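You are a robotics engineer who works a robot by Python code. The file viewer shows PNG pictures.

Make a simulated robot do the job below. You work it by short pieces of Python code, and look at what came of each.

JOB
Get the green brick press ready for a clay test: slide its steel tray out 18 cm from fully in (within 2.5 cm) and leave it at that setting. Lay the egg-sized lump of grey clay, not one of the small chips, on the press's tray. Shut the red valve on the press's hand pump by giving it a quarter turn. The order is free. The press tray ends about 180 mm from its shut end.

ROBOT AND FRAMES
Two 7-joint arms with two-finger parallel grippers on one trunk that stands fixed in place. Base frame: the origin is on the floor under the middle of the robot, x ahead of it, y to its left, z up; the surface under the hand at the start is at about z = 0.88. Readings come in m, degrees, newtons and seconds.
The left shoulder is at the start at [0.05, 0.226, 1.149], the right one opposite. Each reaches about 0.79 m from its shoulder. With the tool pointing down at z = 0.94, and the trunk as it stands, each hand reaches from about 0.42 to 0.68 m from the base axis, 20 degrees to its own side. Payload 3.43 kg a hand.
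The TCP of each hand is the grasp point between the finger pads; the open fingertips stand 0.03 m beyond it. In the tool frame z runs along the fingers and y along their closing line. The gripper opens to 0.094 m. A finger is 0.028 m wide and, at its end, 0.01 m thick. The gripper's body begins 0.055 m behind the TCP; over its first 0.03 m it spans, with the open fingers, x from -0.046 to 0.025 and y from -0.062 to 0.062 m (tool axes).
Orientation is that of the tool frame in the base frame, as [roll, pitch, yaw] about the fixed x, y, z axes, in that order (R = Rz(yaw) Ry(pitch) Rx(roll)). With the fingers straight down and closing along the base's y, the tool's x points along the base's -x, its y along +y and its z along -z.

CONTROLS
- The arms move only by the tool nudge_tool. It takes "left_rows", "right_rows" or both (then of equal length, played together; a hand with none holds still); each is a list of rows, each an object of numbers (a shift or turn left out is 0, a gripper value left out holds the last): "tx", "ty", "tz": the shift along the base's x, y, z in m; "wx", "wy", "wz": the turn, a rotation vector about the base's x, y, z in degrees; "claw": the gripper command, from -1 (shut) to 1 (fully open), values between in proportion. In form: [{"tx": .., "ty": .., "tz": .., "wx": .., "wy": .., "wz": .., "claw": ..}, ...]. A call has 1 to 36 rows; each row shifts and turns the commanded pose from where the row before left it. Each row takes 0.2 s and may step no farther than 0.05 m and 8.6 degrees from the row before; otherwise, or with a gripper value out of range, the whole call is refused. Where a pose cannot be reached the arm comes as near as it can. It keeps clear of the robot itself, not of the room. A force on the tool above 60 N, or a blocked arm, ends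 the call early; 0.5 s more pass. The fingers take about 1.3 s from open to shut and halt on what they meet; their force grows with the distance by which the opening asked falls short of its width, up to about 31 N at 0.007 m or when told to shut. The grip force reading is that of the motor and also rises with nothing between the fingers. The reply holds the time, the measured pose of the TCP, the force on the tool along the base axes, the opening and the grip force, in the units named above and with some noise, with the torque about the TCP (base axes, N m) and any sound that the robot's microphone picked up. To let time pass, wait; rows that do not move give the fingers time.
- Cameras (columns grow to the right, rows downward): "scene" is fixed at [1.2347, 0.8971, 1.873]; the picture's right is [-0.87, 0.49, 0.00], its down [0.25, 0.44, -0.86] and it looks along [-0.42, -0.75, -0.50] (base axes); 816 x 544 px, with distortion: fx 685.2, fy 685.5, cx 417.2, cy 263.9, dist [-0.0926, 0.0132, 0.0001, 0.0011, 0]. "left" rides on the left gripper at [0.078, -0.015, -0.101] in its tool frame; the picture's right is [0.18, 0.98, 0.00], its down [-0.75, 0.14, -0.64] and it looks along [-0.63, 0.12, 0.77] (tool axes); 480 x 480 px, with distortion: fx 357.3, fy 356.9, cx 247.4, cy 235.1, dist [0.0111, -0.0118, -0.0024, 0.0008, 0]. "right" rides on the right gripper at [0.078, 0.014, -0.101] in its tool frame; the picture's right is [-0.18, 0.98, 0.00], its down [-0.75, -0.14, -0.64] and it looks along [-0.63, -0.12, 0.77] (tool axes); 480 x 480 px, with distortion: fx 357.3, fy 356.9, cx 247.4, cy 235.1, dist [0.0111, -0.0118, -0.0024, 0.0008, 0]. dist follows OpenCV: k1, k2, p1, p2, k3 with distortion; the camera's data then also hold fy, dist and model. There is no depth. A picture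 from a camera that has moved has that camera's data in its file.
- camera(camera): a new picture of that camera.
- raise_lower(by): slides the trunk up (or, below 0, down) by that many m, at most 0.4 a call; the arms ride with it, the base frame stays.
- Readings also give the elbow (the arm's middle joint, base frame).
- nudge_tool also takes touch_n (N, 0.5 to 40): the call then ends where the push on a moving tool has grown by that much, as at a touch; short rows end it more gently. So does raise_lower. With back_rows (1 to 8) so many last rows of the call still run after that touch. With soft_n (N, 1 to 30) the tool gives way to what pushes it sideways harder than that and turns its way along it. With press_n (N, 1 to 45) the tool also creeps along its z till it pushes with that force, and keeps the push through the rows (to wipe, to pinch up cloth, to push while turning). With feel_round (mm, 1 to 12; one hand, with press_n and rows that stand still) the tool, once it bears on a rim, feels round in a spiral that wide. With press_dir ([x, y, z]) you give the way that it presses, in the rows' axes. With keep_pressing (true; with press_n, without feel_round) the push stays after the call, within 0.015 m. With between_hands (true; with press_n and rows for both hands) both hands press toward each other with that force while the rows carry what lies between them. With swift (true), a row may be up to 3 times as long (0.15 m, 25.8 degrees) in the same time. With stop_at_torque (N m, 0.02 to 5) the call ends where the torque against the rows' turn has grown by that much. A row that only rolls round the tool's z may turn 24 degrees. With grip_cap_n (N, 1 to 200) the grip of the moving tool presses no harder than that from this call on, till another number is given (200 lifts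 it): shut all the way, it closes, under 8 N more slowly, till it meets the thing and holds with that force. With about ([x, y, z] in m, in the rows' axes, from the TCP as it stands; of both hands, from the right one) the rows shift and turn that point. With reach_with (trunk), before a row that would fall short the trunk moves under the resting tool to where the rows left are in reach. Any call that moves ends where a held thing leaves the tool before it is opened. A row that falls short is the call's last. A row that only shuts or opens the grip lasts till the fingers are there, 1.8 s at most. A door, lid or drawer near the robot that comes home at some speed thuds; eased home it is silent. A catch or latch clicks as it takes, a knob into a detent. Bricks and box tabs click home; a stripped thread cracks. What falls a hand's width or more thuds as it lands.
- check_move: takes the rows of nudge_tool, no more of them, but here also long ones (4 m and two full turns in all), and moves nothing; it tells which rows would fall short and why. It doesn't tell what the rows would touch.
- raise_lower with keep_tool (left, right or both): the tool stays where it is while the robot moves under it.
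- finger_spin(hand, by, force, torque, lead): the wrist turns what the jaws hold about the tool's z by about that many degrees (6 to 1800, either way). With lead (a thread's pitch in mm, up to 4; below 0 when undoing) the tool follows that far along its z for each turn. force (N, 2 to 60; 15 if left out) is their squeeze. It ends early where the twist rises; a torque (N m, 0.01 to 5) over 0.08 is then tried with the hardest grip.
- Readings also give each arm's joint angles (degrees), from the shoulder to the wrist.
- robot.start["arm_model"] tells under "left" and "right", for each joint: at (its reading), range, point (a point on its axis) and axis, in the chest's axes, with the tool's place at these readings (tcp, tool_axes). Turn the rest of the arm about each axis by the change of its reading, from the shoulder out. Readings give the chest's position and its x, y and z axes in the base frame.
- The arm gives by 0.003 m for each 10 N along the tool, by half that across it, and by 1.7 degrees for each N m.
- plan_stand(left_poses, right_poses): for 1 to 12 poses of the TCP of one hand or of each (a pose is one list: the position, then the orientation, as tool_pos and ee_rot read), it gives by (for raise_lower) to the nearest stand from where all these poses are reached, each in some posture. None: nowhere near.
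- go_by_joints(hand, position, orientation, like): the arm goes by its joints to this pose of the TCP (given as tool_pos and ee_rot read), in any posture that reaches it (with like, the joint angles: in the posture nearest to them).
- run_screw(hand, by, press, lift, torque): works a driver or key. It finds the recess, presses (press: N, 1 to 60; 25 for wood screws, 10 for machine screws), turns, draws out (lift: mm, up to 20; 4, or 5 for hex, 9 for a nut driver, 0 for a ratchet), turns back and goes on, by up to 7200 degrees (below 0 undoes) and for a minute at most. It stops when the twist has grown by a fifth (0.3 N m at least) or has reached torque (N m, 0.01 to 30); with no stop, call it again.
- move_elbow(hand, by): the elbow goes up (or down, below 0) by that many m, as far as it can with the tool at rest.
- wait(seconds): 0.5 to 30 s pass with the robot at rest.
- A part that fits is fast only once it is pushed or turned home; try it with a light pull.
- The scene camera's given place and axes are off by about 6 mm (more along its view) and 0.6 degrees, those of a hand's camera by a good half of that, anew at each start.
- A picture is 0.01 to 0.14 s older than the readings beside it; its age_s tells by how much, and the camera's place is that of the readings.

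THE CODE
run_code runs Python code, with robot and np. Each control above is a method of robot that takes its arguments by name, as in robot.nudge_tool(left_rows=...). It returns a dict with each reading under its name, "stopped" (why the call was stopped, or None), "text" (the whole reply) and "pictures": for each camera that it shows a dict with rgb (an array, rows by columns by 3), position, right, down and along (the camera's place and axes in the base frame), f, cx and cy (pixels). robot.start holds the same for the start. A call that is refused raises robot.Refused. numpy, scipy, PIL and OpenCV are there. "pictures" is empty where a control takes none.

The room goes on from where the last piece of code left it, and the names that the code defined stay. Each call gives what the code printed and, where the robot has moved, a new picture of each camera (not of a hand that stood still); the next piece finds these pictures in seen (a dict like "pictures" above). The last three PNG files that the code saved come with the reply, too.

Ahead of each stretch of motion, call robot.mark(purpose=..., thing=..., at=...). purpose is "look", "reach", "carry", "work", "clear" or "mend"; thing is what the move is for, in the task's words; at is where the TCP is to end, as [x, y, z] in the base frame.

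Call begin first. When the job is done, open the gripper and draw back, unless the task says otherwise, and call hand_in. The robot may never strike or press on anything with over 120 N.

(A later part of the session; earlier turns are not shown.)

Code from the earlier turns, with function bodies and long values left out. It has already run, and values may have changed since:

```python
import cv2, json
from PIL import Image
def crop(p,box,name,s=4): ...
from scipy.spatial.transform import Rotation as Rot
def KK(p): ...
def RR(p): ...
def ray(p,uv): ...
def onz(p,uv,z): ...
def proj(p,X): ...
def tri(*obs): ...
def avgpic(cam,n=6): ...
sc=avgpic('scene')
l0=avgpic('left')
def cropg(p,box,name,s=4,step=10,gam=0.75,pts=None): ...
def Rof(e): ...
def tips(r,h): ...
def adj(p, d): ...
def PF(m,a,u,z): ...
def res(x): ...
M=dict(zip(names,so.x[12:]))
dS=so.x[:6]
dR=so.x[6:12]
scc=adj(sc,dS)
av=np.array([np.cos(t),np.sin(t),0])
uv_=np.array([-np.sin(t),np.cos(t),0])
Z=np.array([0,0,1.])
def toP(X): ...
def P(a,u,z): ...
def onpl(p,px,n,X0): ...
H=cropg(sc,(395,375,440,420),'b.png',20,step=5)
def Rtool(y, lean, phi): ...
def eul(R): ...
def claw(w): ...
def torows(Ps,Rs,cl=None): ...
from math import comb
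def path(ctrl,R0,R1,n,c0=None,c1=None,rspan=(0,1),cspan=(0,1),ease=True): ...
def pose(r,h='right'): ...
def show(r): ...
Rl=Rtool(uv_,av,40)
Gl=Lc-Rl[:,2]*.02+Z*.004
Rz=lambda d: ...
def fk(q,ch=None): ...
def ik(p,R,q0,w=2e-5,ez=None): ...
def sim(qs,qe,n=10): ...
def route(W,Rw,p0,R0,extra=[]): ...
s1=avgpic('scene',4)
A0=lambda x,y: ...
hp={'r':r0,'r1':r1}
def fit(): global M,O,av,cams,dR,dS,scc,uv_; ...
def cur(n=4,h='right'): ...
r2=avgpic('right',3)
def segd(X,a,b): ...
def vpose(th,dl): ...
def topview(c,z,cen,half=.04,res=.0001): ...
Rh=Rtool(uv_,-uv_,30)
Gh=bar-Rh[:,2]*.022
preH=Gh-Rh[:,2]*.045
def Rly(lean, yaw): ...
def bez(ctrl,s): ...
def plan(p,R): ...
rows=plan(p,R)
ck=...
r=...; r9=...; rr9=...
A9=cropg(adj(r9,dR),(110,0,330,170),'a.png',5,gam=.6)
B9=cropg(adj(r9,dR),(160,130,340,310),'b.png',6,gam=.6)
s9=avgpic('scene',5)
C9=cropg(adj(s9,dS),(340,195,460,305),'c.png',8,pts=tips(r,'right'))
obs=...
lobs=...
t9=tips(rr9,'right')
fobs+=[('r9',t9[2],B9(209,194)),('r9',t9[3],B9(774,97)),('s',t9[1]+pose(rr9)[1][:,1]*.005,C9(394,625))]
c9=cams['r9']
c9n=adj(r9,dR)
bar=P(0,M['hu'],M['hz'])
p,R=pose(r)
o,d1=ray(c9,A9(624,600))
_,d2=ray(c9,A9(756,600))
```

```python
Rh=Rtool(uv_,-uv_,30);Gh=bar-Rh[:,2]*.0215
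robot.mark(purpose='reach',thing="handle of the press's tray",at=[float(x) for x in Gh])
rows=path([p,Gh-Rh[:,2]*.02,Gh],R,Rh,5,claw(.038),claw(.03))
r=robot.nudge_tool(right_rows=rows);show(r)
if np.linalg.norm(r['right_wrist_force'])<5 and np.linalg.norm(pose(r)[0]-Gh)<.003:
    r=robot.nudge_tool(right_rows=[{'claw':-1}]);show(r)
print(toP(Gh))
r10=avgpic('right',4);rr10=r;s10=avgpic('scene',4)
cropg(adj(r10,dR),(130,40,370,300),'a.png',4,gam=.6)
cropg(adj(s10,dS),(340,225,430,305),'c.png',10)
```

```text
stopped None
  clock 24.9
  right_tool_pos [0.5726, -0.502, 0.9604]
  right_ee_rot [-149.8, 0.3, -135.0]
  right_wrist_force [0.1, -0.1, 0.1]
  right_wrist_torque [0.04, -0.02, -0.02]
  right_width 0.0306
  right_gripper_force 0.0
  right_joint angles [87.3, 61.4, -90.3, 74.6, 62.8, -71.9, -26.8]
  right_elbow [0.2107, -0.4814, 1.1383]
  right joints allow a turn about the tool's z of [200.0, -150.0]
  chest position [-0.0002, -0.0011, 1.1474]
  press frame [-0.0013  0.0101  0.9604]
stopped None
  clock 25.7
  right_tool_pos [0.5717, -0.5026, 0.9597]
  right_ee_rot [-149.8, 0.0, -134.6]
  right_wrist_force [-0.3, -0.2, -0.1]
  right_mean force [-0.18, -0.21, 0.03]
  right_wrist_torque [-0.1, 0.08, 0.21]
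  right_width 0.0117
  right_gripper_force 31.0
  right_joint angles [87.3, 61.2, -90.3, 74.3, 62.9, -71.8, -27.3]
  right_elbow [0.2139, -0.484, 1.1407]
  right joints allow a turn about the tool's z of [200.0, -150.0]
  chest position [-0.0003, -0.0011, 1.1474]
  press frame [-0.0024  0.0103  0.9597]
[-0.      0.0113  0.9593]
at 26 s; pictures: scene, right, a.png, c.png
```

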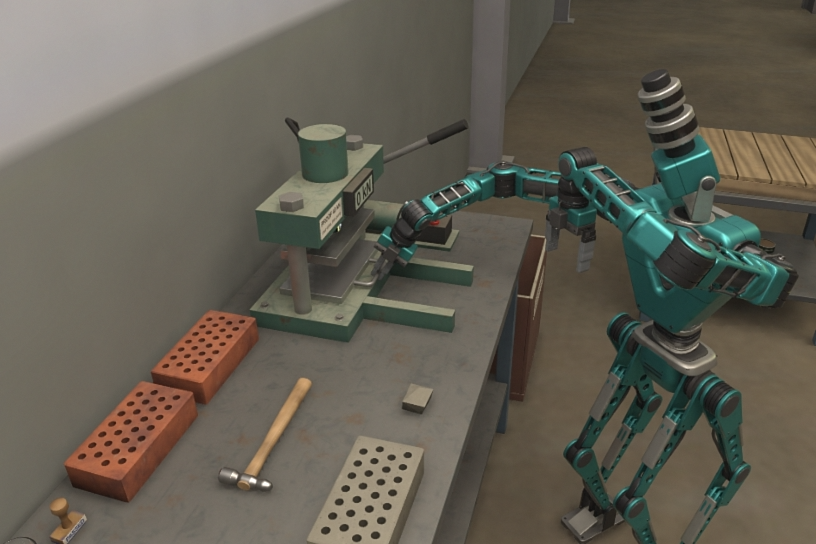

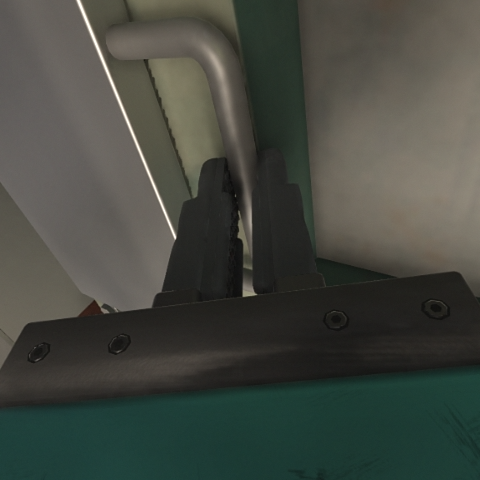

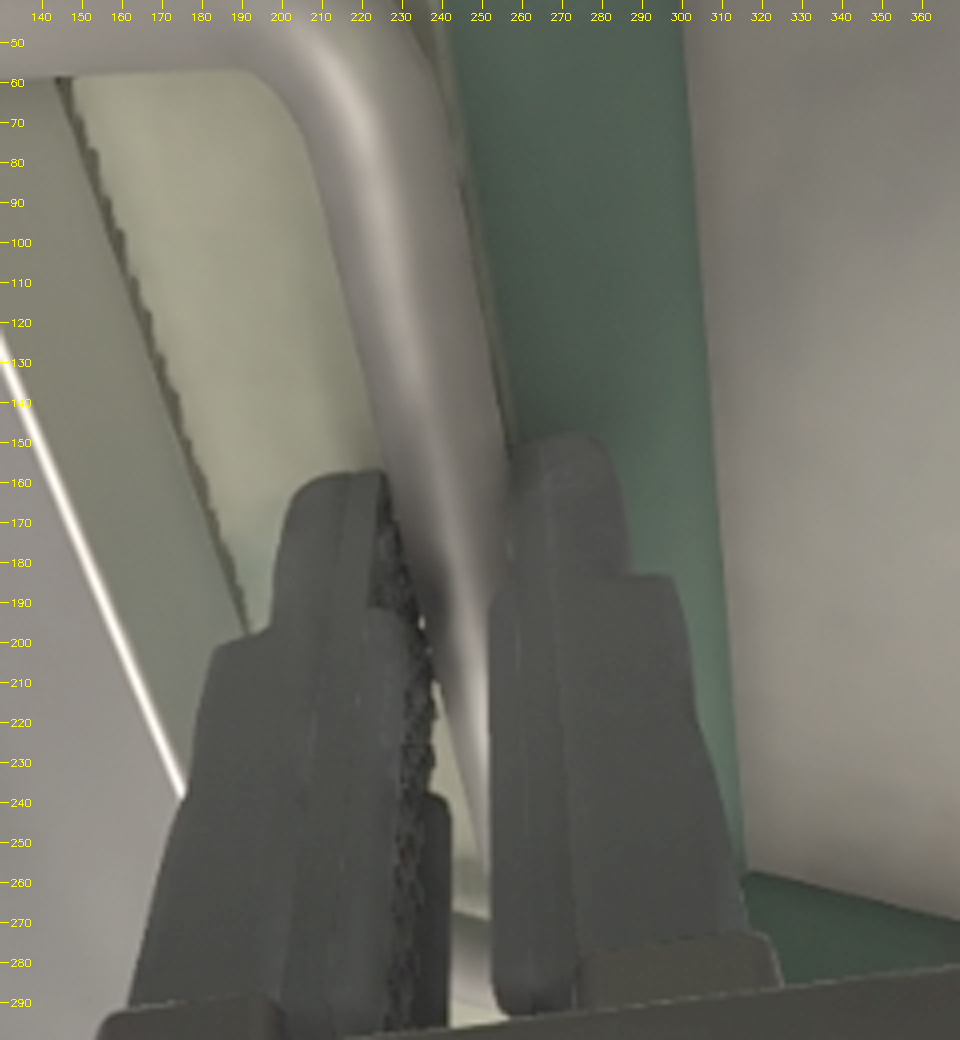

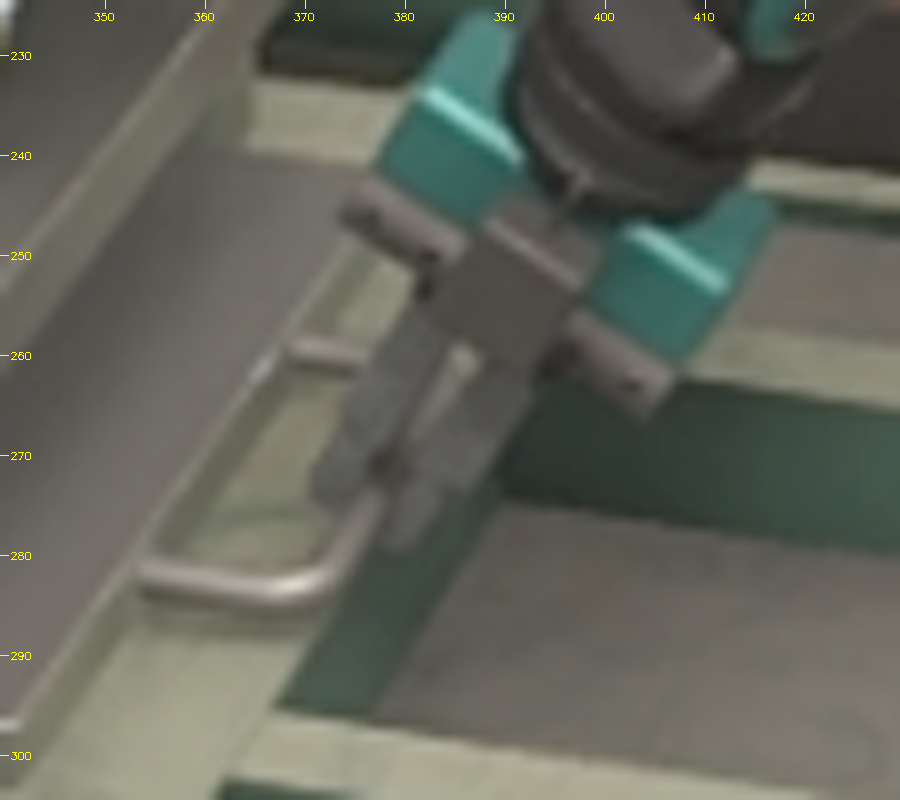

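```python
p,R=pose(r);pin=p.copy()
robot.mark(purpose='work',thing="the press's steel tray",at=[float(x) for x in p+uv_*.18])
r=robot.nudge_tool(right_rows=path([p,p+uv_*.18],R,R,16));print(r['text']);print(toP(pose(r)[0])-toP(pin))
r11=avgpic('right',4);rr11=r;s11=avgpic('scene',5)
A11=cropg(adj(s11,dS),(320,200,500,345),'a.png',6,pts=[P(a*M['tw'],u+.18,M['ztr']) for a in(-1,1) for u in(M['tf'],M['tb'])])
```

```text
clock: 29.3
left_tool_pos: [0.3412, -0.0648, 1.1664]
left_ee_rot: [-180.0, 0.0, 180.0]
left_wrist_force: [-0.1, 0.1, 0.5]
left_wrist_torque: [0.01, -0.03, -0.03]
left_width: 0.0937
left_gripper_force: 0.0
left_joint angles: [113.6, 2.4, -76.2, 87.3, -66.3, 104.7, -89.1]
left_elbow: [0.3269, 0.2212, 1.2781]
right_tool_pos: [0.4455, -0.376, 0.9611]
right_ee_rot: [-149.4, 0.0, -134.6]
right_wrist_force: [4.8, -2.8, -0.2]
right_wrist_torque: [-0.22, -0.02, 0.22]
right_width: 0.0117
right_gripper_force: 30.7
right_joint angles: [87.1, 72.2, -91.3, 119.1, 56.6, -88.1, 2.9]
right_elbow: [0.1607, -0.5113, 1.1429]
right joints allow a turn about the tool's z of: [170.0, -180.0]
trunk travel left (down, up): [-0.176, 0.091]
chest position: [-0.0005, 0.0003, 1.1472]
chest axes: [[1.0, 0.0, -0.0006], [0.0, 1.0, 0.0004], [0.0006, -0.0004, 1.0]]
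[0.0009 0.1788 0.0014]
at 29 s; pictures: scene, right, a.png
```

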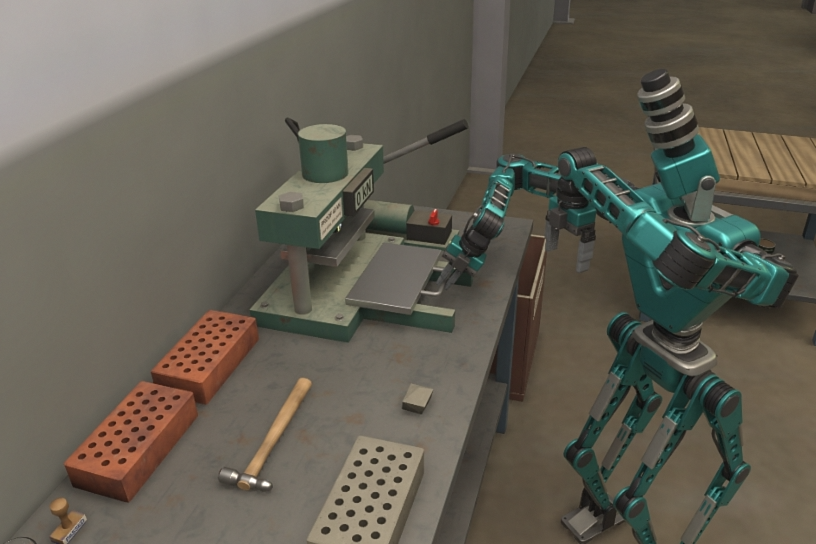

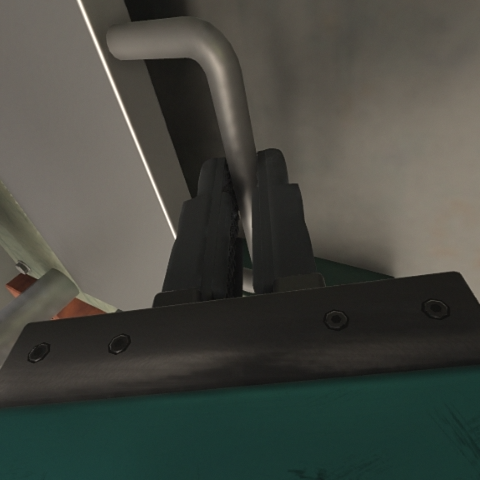

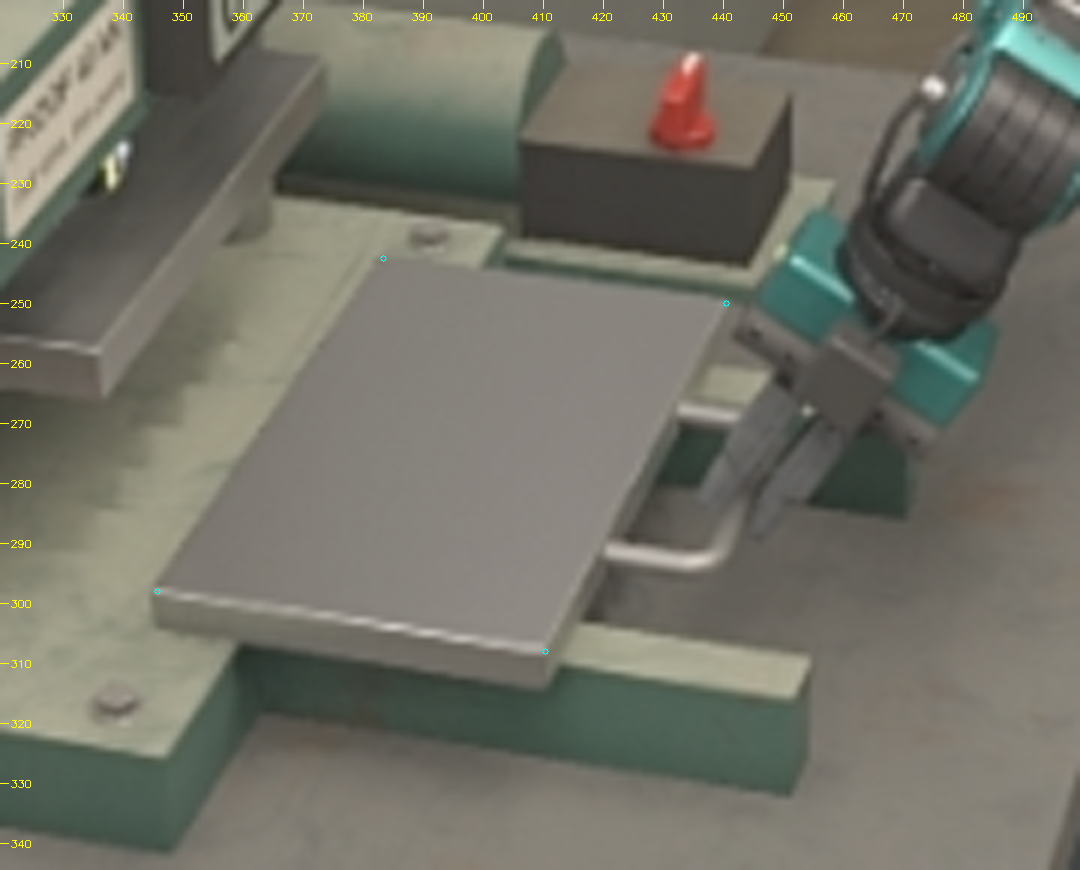

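```python
lt=np.array([toP(onz(scc,H(*q),.908)) for q in[(325,160),(768,282),(595,648),(145,535)]]);print(lt,lt.mean(0))
la_,lu_=lt.mean(0)[:2]
Rl=Rtool(uv_,av,40);Gl=P(la_-.008,lu_-.002,.917);preL=Gl-Rl[:,2]*.05+Z*.025
def plan2(p,R):
    p1=p-R[:,2]*.03
    w=np.r_[0,.6,.85,np.ones(8),.8,.5,.2];s=np.cumsum(w)/w.sum()
    Ps_=[p,p+(p1-p)*.35]+list(bez([p1,p1-R[:,2]*.04+av*.02,preL+Z*.06-av*.07,preL],s))
    rv=Rot.from_matrix(Rl@R.T).as_rotvec()
    Rs_=[R,R]+[Rot.from_rotvec(rv*x).as_matrix()@R for x in s]
    cl=[None,None]+list(claw(.036)+(claw(.085)-claw(.036))*np.clip(s*1.5,0,1))
    return torows(Ps_,Rs_,cl)
p,R=pose(r)
ck=robot.check_move(right_rows=plan2(p,R)+torows([preL,Gl],[Rl,Rl]))['text'];print(ck)
if ck.startswith('every'):
    robot.mark(purpose='clear',thing="handle of the press's tray",at=[float(x) for x in p])
    r=robot.nudge_tool(right_rows=[{'claw':claw(.036)}]);p,R=pose(r)
    robot.mark(purpose='reach',thing='egg-sized lump of grey clay',at=[float(x) for x in Gl])
    r=robot.nudge_tool(right_rows=plan2(p,R));show(r);print(toP(preL))
    r12=avgpic('right',5);rr12=r
    A12=cropg(adj(r12,dR),(100,20,400,300),'a.png',4,gam=.7,pts=[P(*x) for x in lt])
```

```text
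[[0.3664 0.196  0.908 ]
 [0.373  0.2471 0.908 ]
 [0.4332 0.2444 0.908 ]
 [0.4292 0.1947 0.908 ]] [0.4004 0.2205 0.908 ]
every row is in reach
stopped None
  clock 33.8
  right_tool_pos [0.6789, -0.0962, 0.9808]
  right_ee_rot [179.2, 39.9, -135.3]
  right_wrist_force [-0.8, -0.5, 0.7]
  right_wrist_torque [-0.02, -0.01, 0.04]
  right_width 0.0847
  right_gripper_force 0.1
  right_joint angles [80.1, 22.0, -73.2, 55.9, 85.7, -56.9, -15.8]
  right_elbow [0.3371, -0.3204, 1.1022]
  right joints allow a turn about the tool's z of [190.0, -150.0]
  chest position [0.001, 0.0008, 1.1476]
  press frame [0.3616 0.2205 0.9808]
[0.3603 0.2185 0.9803]
at 34 s; pictures: scene, right, a.png
```

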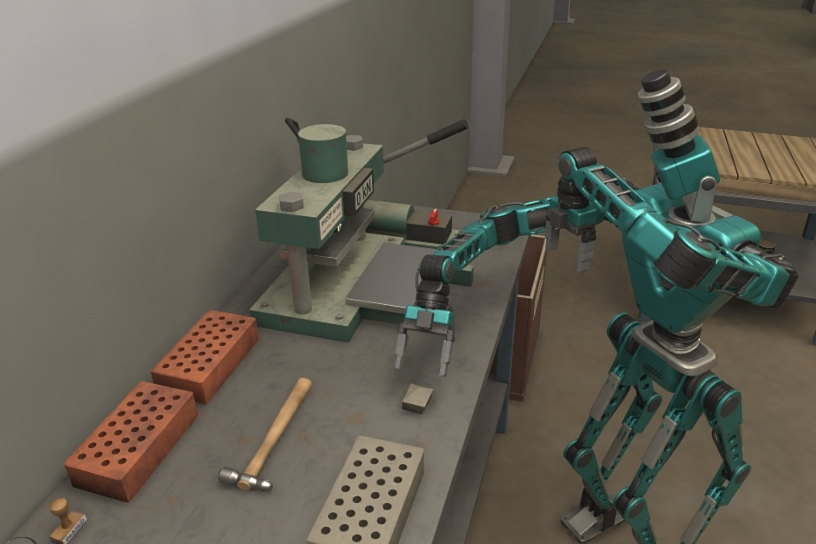

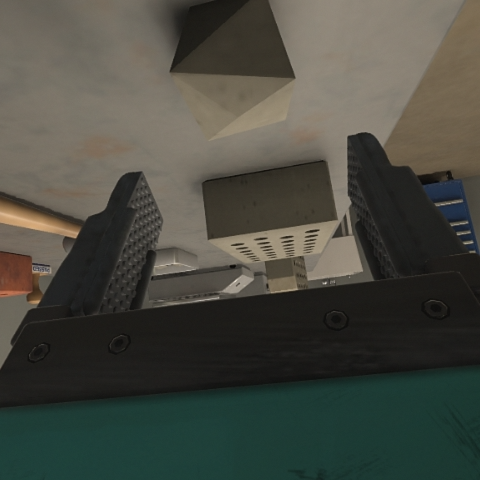

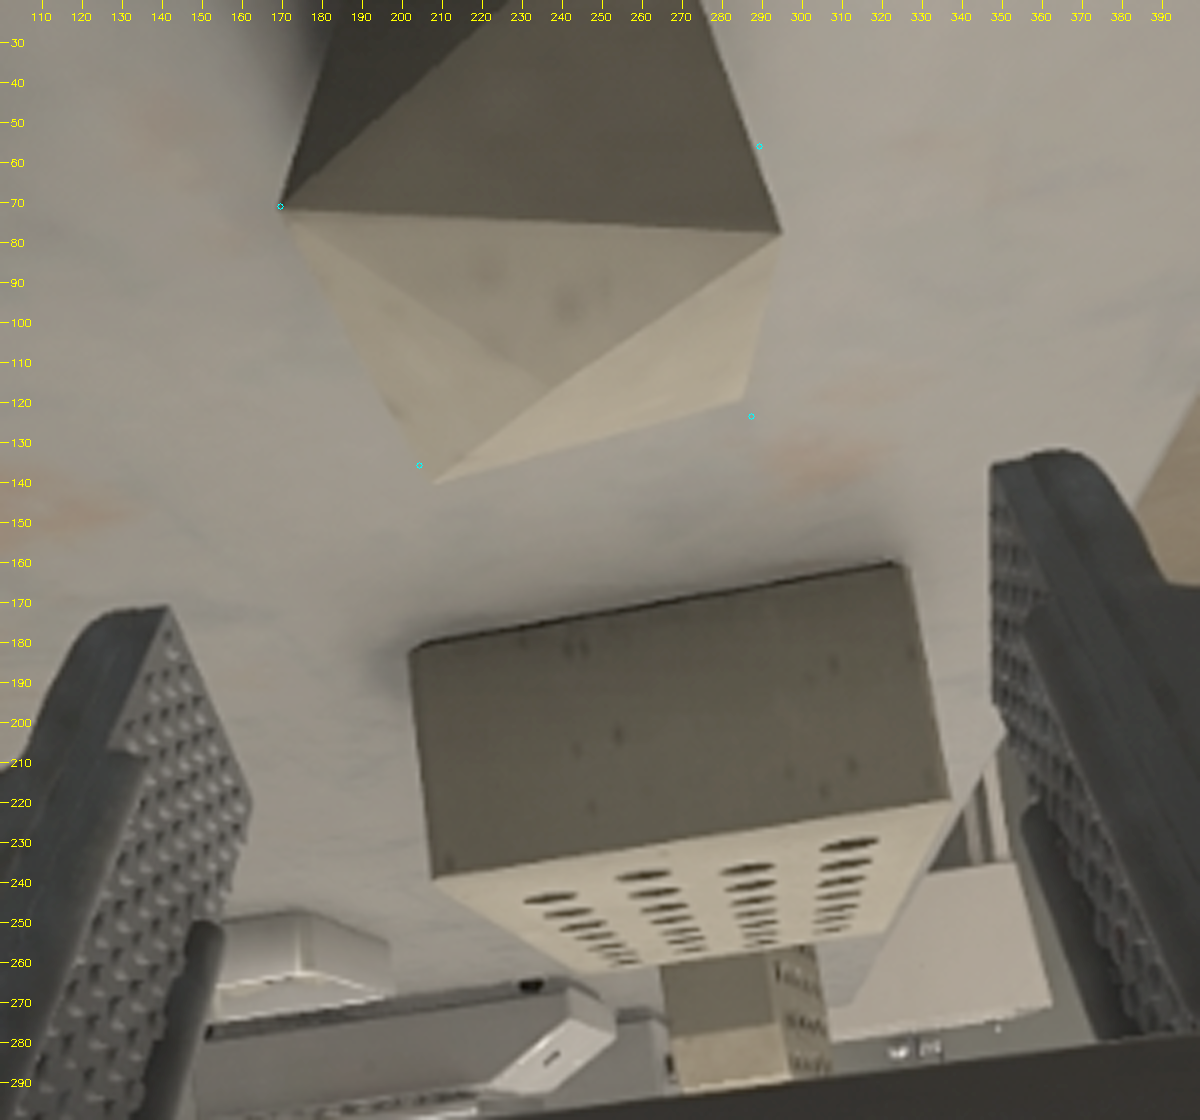

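```python
c12=adj(r12,dR);T=[]
for h,a in zip([(325,160),(768,282),(595,648),(145,535)],[(281,209),(782,233),(743,398),(433,484)]):
    X,e=tri((scc,H(*h)),(c12,A12(*a)));T.append(toP(X));print(toP(X),e)
print([toP(onz(scc,H(*q),M['zt'])) for q in [(135,675),(540,787)]],toP(onz(c12,(189,8),M['zt'])))
print(toP(onz(l0,(130+396/6,220+297/6),M['zt'])))
Image.fromarray(cv2.resize((255*(r12['rgb'][::-1,::-1][150:]/255.)**.7).astype(np.uint8),None,fx=2.6,fy=2.6,interpolation=cv2.INTER_CUBIC)).save('a.png')
```

```text
[0.3667 0.196  0.9082] [0.0, 0.0]
[0.3798 0.2487 0.9141] [0.0001, 0.0001]
[0.4311 0.2438 0.906 ] [0.0001, 0.0001]
[0.4317 0.1957 0.9102] [0.0003, 0.0003]
[array([0.4194, 0.1901, 0.8789]), array([0.4245, 0.2361, 0.8789])] [0.3674 0.2072 0.8789]
[0.362  0.2399 0.8789]
at 34 s; pictures: a.png
```

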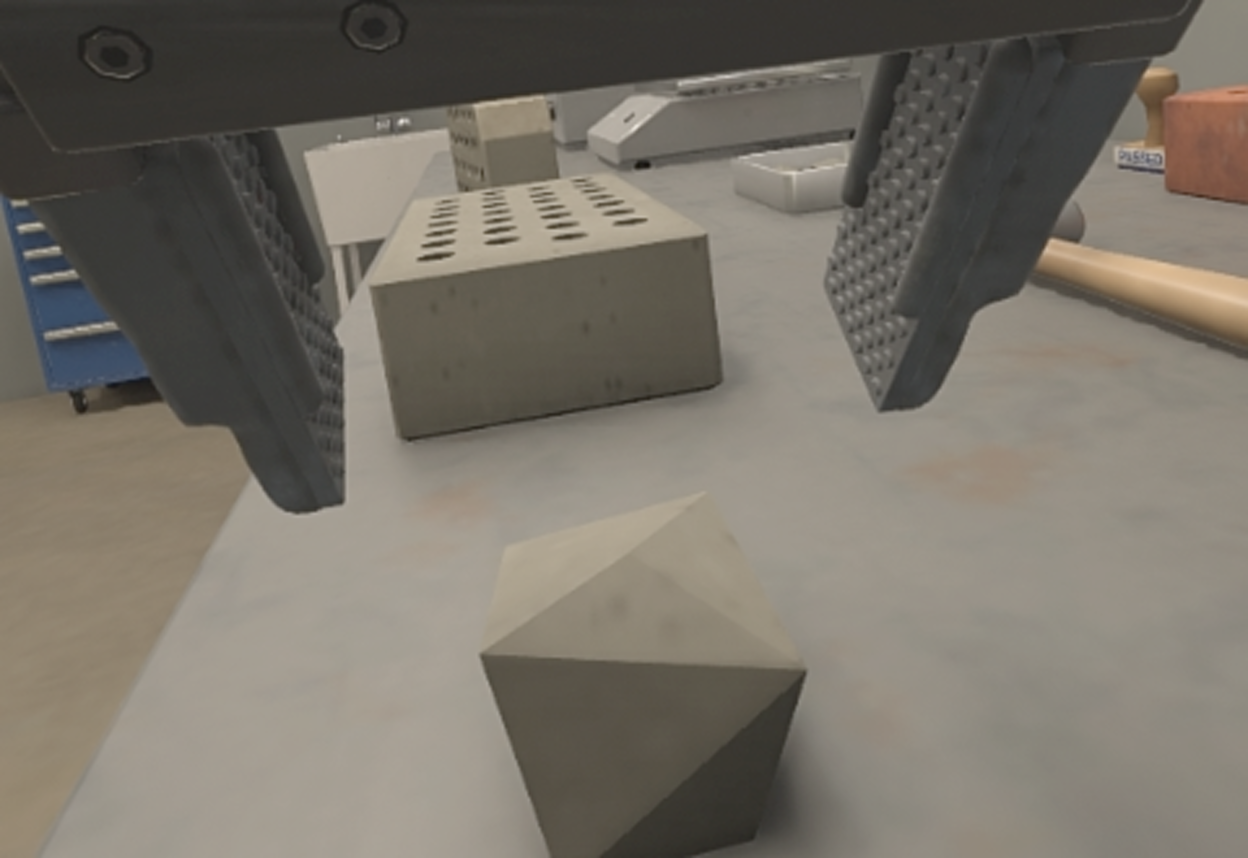

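```python
p,R=pose(r);Gl=P(.401,.2205,.916)
rows=path([p,Gl-Rl[:,2]*.015+Z*.015,Gl],R,Rl,7,claw(.085),claw(.078))
ck=robot.check_move(right_rows=rows)['text'];print(ck)
if ck.startswith('every'):
    robot.mark(purpose='reach',thing='egg-sized lump of grey clay',at=[float(x) for x in Gl])
    r=robot.nudge_tool(right_rows=rows);show(r)
    if np.linalg.norm(r['right_wrist_force'])<5 and np.linalg.norm(pose(r)[0]-Gl)<.004:
        r=robot.nudge_tool(right_rows=[{'claw':-1}],grip_cap_n=18);show(r)
r13=avgpic('right',3);rr13=r;s13=avgpic('scene',3)
cropg(adj(s13,dS),(375,340,465,430),'a.png',9)
```

```text
every row is in reach
stopped None
  clock 35.7
  right_tool_pos [0.7052, -0.0675, 0.9157]
  right_ee_rot [-179.9, 40.1, -134.5]
  right_wrist_force [-0.5, -0.7, 0.5]
  right_wrist_torque [0.02, -0.03, 0.0]
  right_width 0.0789
  right_gripper_force 0.1
  right_joint angles [75.7, 10.1, -71.6, 36.8, 85.9, -50.9, -26.9]
  right_elbow [0.3439, -0.2586, 1.0792]
  right joints allow a turn about the tool's z of [200.0, -140.0]
  chest position [0.001, 0.0008, 1.1476]
  press frame [0.4005 0.2221 0.9157]
stopped None
  clock 37.1
  right_tool_pos [0.7057, -0.0682, 0.9174]
  right_ee_rot [-179.4, 40.2, -134.3]
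  right_wrist_force [-0.1, 0.0, 1.9]
  right_mean force [0.18, 0.02, 0.38]
  right_wrist_torque [-0.1, 0.0, 0.0]
  right_width 0.0551
  right_gripper_force 17.3
  right_joint angles [75.7, 10.2, -71.6, 36.9, 85.6, -50.7, -26.8]
  right_elbow [0.3466, -0.2617, 1.0786]
  right joints allow a turn about the tool's z of [200.0, -140.0]
  chest position [0.0008, 0.0009, 1.1476]
  press frame [0.4003 0.2212 0.9174]
at 37 s; pictures: scene, right, a.png
```

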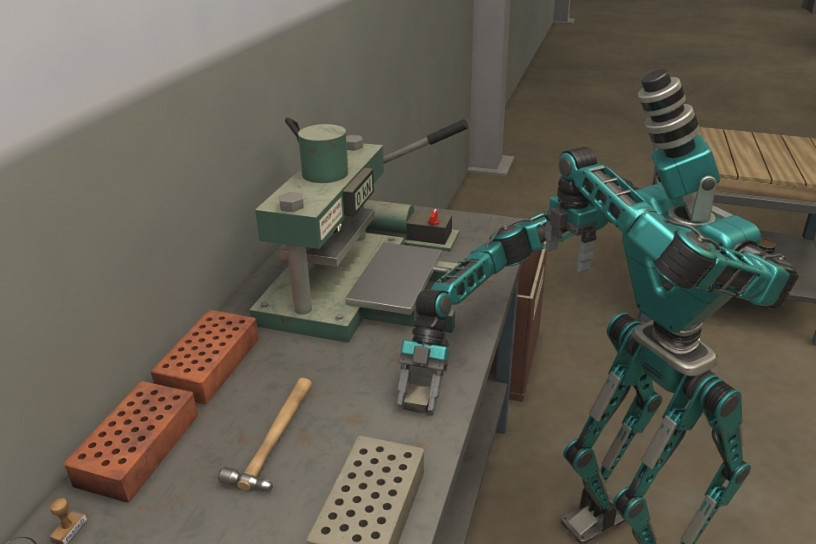

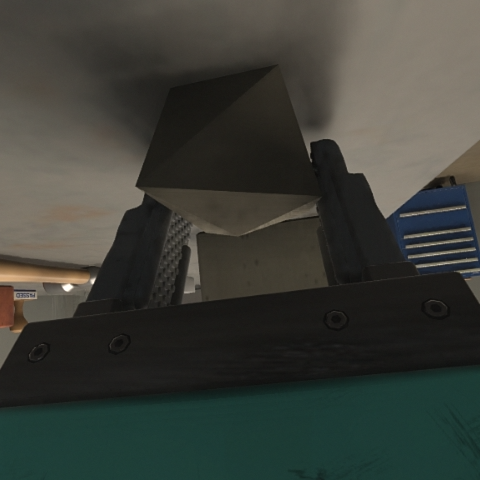

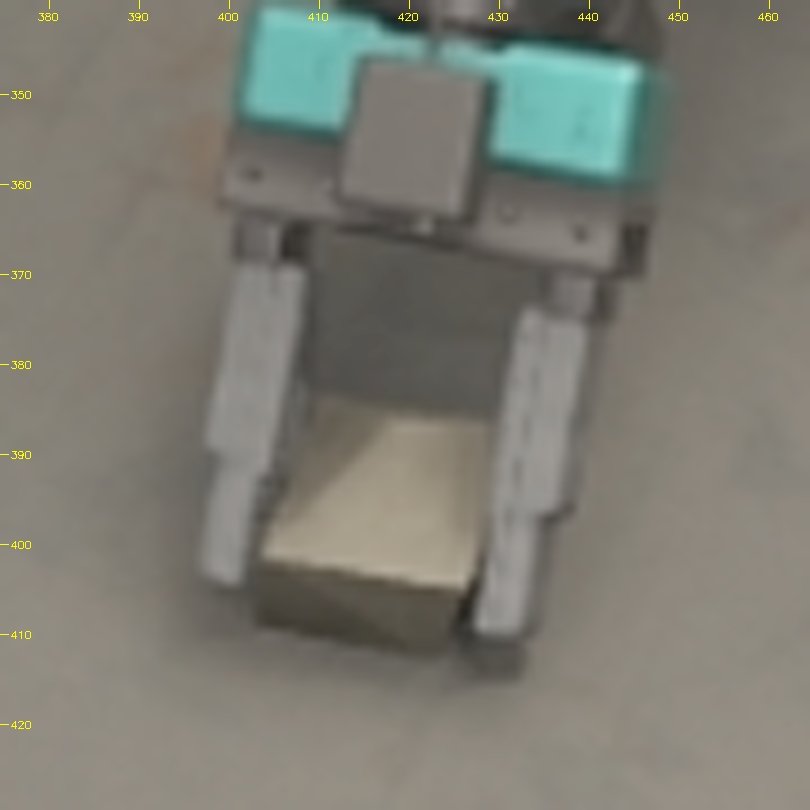

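```python
p,R=pose(r);Gp=P(0,.052,.9165+M['ztr']-M['zt']);hov=Gp+Z*.014;Rp=Rz(-25)@Rl
ctrl=[p,p+Z*.14-av*.01,P(.2,.17,1.06),hov+Z*.06+uv_*.02+av*.02,hov]
print(np.array([toP(x) for x in bez(ctrl,np.linspace(0,1,11))]).round(3))
rows=path(ctrl,R,Rp,20,rspan=(.15,.95))
ck=robot.check_move(right_rows=rows)['text'];print(ck)
if ck.startswith('every'):
    robot.mark(purpose='carry',thing='egg-sized lump of grey clay',at=[float(x) for x in Gp])
    r=robot.nudge_tool(right_rows=rows);show(r)
s14=avgpic('scene',3)
cropg(adj(s14,dS),(330,190,470,325),'a.png',7)
```

```text
[[ 0.4    0.221  0.917]
 [ 0.386  0.218  0.966]
 [ 0.353  0.209  1.002]
 [ 0.309  0.194  1.025]
 [ 0.263  0.178  1.038]
 [ 0.216  0.16   1.045]
 [ 0.169  0.14   1.048]
 [ 0.123  0.119  1.047]
 [ 0.077  0.097  1.042]
 [ 0.033  0.074  1.029]
 [-0.     0.052  1.   ]]
every row is in reach
stopped None
  clock 41.5
  right_tool_pos [0.5437, -0.4716, 0.9976]
  right_ee_rot [179.4, 39.8, -160.3]
  right_wrist_force [-1.3, 0.3, -1.6]
  right_wrist_torque [0.0, -0.03, 0.05]
  right_width 0.055
  right_gripper_force 17.3
  right_joint angles [69.5, 76.6, -65.3, 82.2, 97.1, -55.9, -18.9]
  right_elbow [0.1352, -0.5169, 1.1268]
  right joints allow a turn about the tool's z of [190.0, -150.0]
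  chest position [-0.0, 0.0006, 1.1477]
  press frame [-0.0001  0.052   0.9976]
at 42 s; pictures: scene, right, a.png
```

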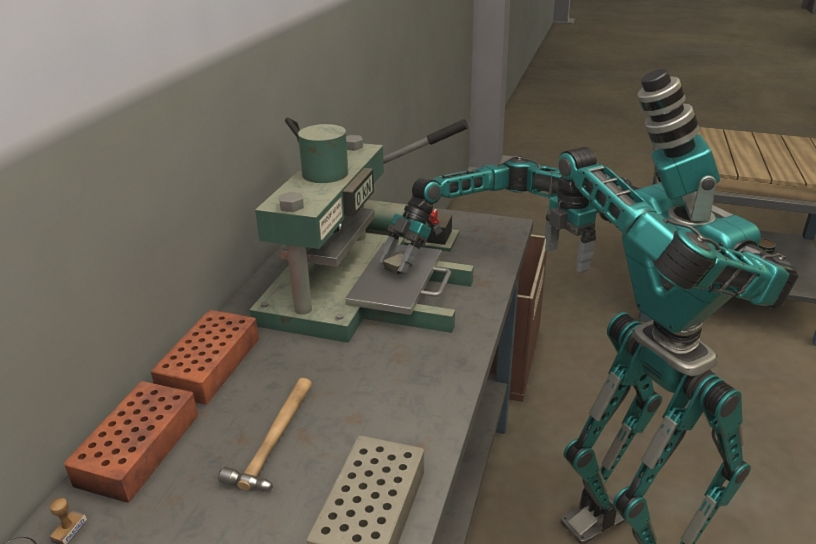

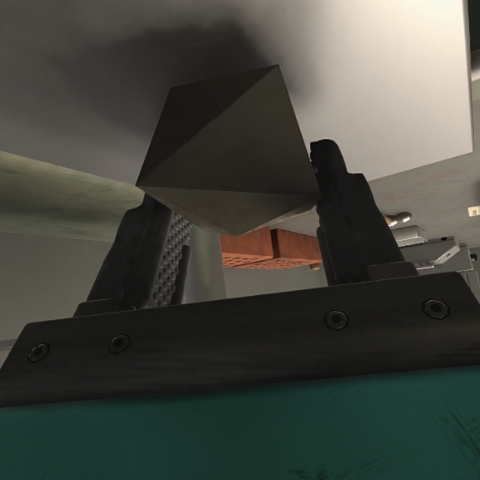

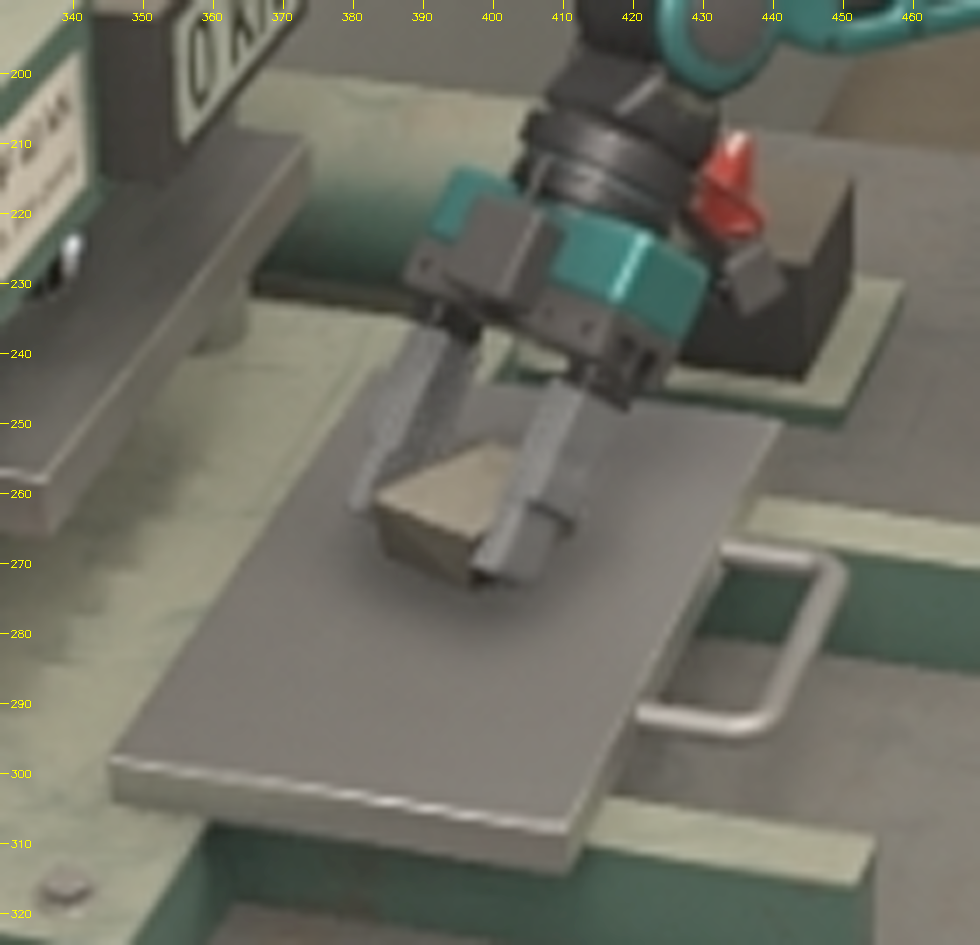

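```python
robot.mark(purpose='carry',thing='egg-sized lump of grey clay',at=[float(x) for x in Gp])
r=robot.nudge_tool(right_rows=[{'tz':-d} for d in(.004,.004,.002,.0015,.0015,.001,.001)],touch_n=3.5);show(r)
```

```text
stopped stopped in row 5 (right hand): the force on the tool changed by as much as was asked; the commanded pose now lies on the row's line, as far along as the tool got
  clock 43.1
  right_tool_pos [0.546, -0.4721, 0.989]
  right_ee_rot [179.6, 39.9, -160.2]
  right_wrist_force [-0.2, 0.6, 0.5]
  right_wrist_torque [-0.06, -0.04, -0.01]
  right_width 0.055
  right_gripper_force 17.8
  right_joint angles [71.5, 76.6, -69.4, 81.7, 98.2, -53.8, -19.6]
  right_elbow [0.1354, -0.517, 1.1253]
  right joints allow a turn about the tool's z of [190.0, -150.0]
  chest position [-0.0002, 0.0007, 1.1479]
  press frame [0.0012 0.05   0.989 ]
at 43 s; pictures: scene, right
```

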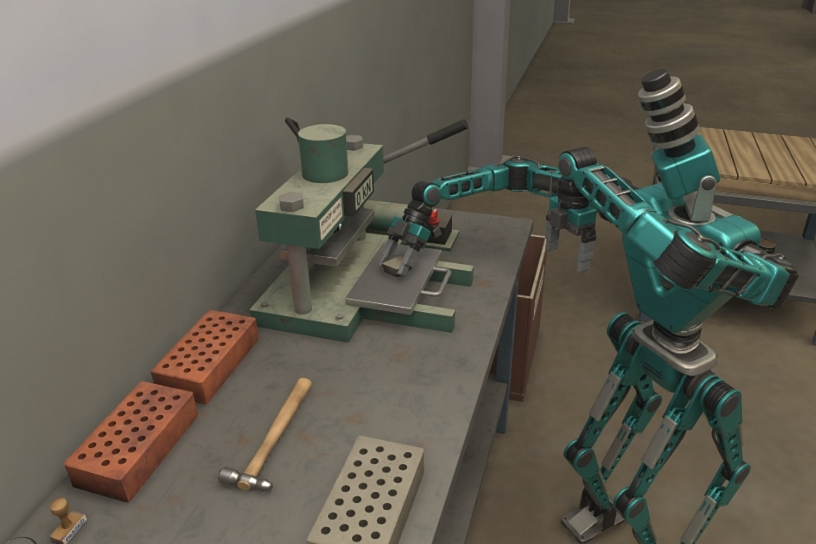

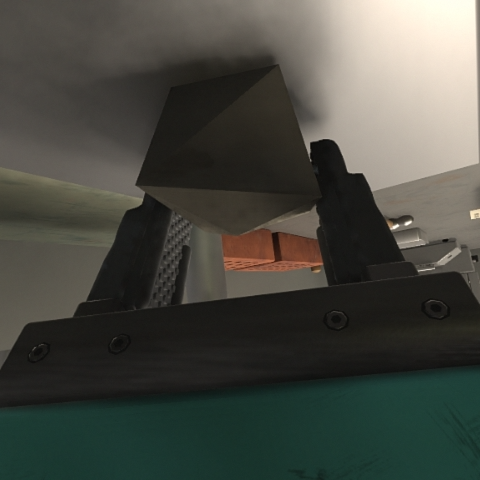

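```python
p,R=pose(r);E_=P(-.02,.16,1.11)
robot.mark(purpose='clear',thing='egg-sized lump of grey clay',at=[float(x) for x in E_])
rows=[{'claw':claw(.088)}]+path([p,p+Z*.05-R[:,2]*.04,E_],R,Rz(-35)@Rtool(uv_,av,25),9,rspan=(.3,1))
r=robot.nudge_tool(right_rows=rows);show(r)
s15=avgpic('scene',6)
A15=cropg(adj(s15,dS),(330,195,480,335),'a.png',7,pts=[P(a*M['tw'],u+.18,M['ztr']) for a in(-1,1) for u in(M['tf'],M['tb'])])
a_=cv2.GaussianBlur(s15['rgb'].astype(float),(0,0),1);b_=cv2.GaussianBlur(sc['rgb'].astype(float),(0,0),1)
a_*=np.median(b_/np.maximum(a_,1),axis=(0,1))
Image.fromarray(np.clip(np.abs(a_-b_)*5,0,255).astype(np.uint8)).save('b.png')
```

```text
stopped None
  clock 46.2
  right_tool_pos [0.4517, -0.4095, 1.1098]
  right_ee_rot [-179.9, 25.2, -170.0]
  right_wrist_force [0.1, -0.5, 0.0]
  right_wrist_torque [0.02, 0.01, 0.01]
  right_width 0.0881
  right_gripper_force 0.0
  right_joint angles [86.5, 79.1, -60.5, 103.9, 89.1, -91.1, 14.4]
  right_elbow [0.1254, -0.5237, 1.1541]
  right joints allow a turn about the tool's z of [150.0, -180.0]
  chest position [-0.0001, 0.0007, 1.148]
  press frame [-0.0208  0.161   1.1098]
at 46 s; pictures: scene, right, a.png, b.png
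```

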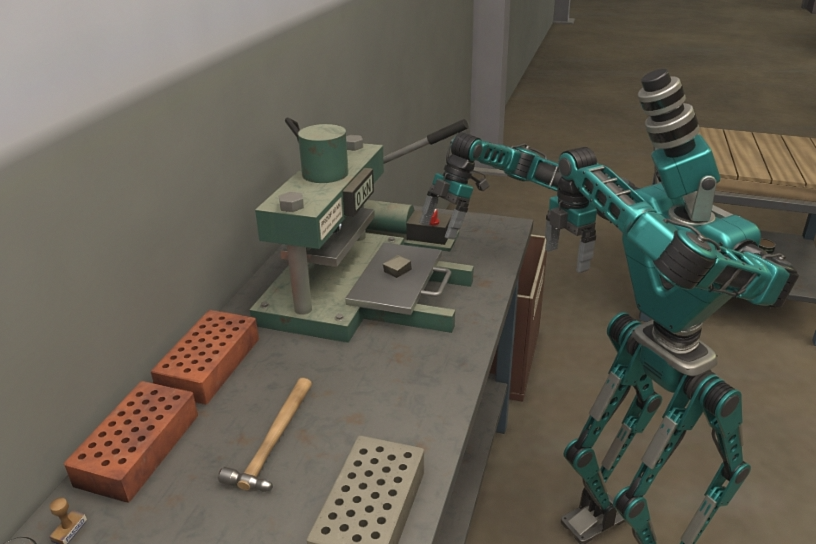

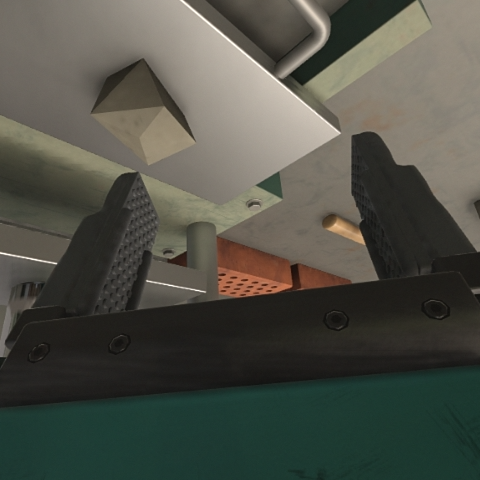

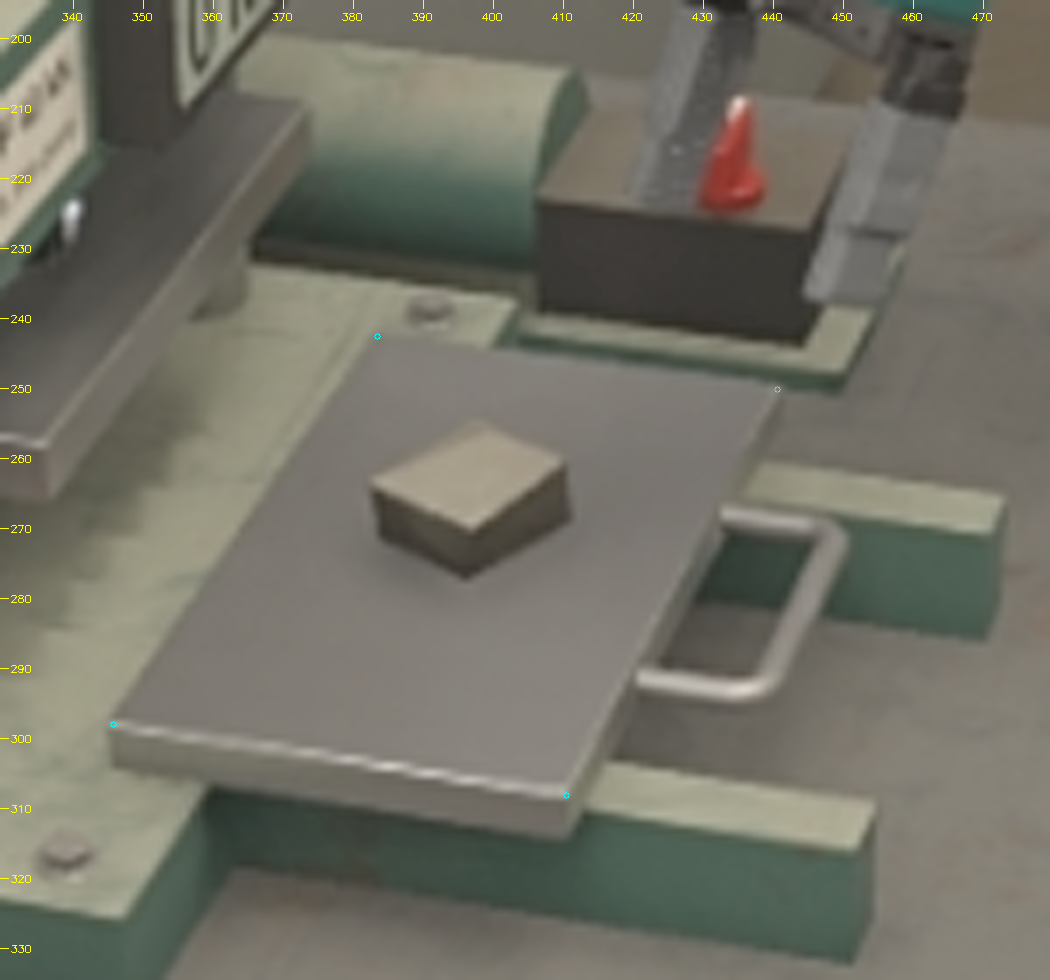

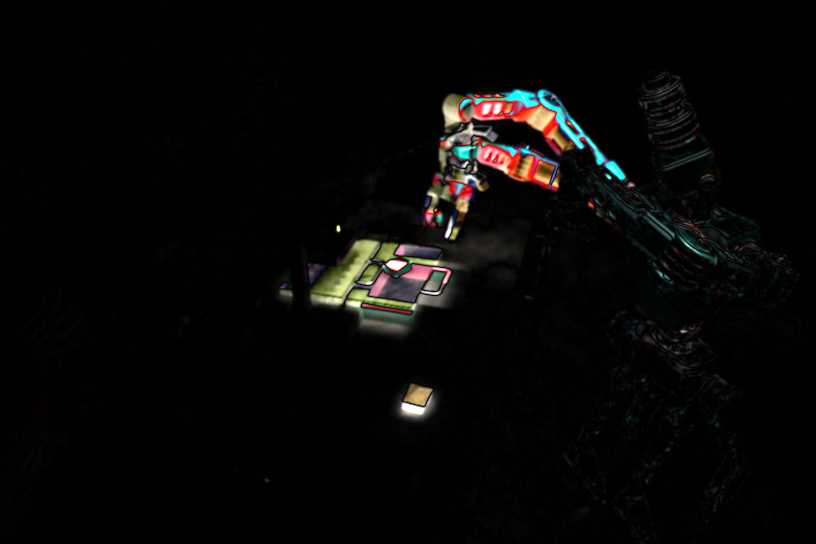

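```python
rf=adj(avgpic('right',3),dR)
print('tray out (hand cam)',toP(onz(rf,(340.5,133),M['ztr']))[1]-M['tf'],' (scene)',toP(onz(scc,A15(568,797),M['ztr']))[1]-M['tf'])
f=lambda p:cv2.resize(p['rgb'][110:170,375:480],None,fx=8,fy=8,interpolation=cv2.INTER_CUBIC)
Image.fromarray(np.vstack([f(s1),f(s15)])).save('a.png')
g=lambda p:cv2.cvtColor(p['rgb'][125:160,392:436],cv2.COLOR_RGB2GRAY).astype(np.float32)
print(cv2.findTransformECC(g(sc),g(s15),np.eye(2,3,dtype=np.float32),cv2.MOTION_TRANSLATION))
```

```text
tray out (hand cam) 0.1800388036158853  (scene) 0.18099932346950104
(0.9992007843654406, array([[ 1.    ,  0.    ,  0.0017],
       [ 0.    ,  1.    , -0.0024]], dtype=float32))
at 46 s; pictures: a.png
```

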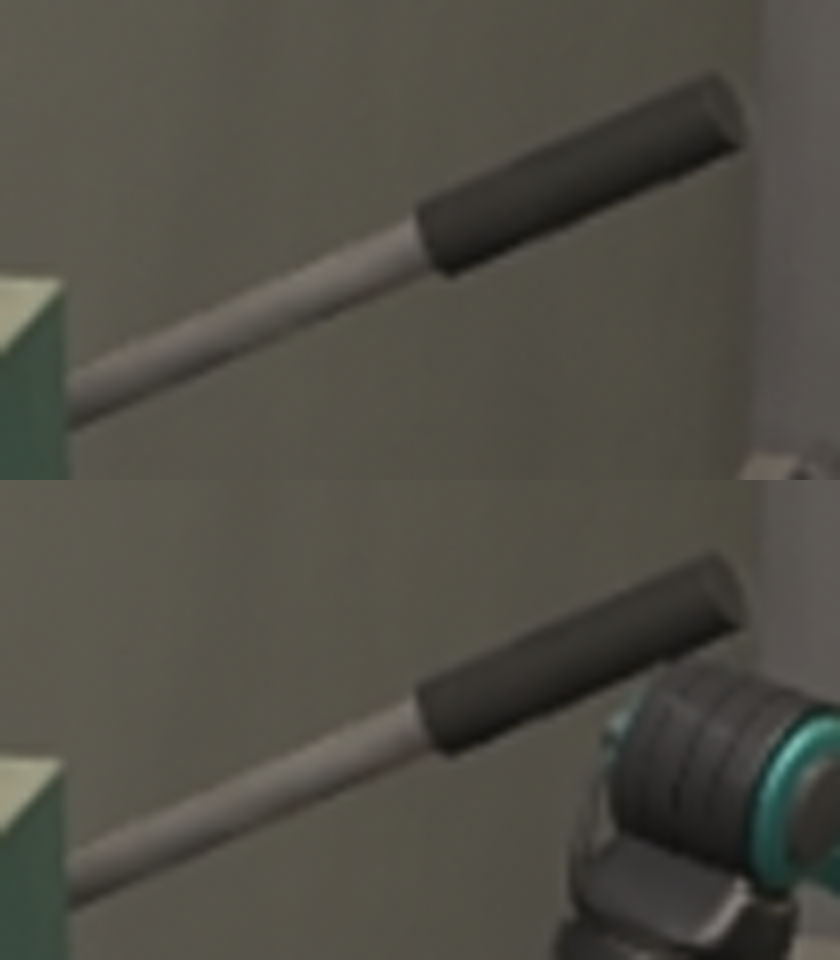

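Request:
hand_in()

```text
Handed in.
```

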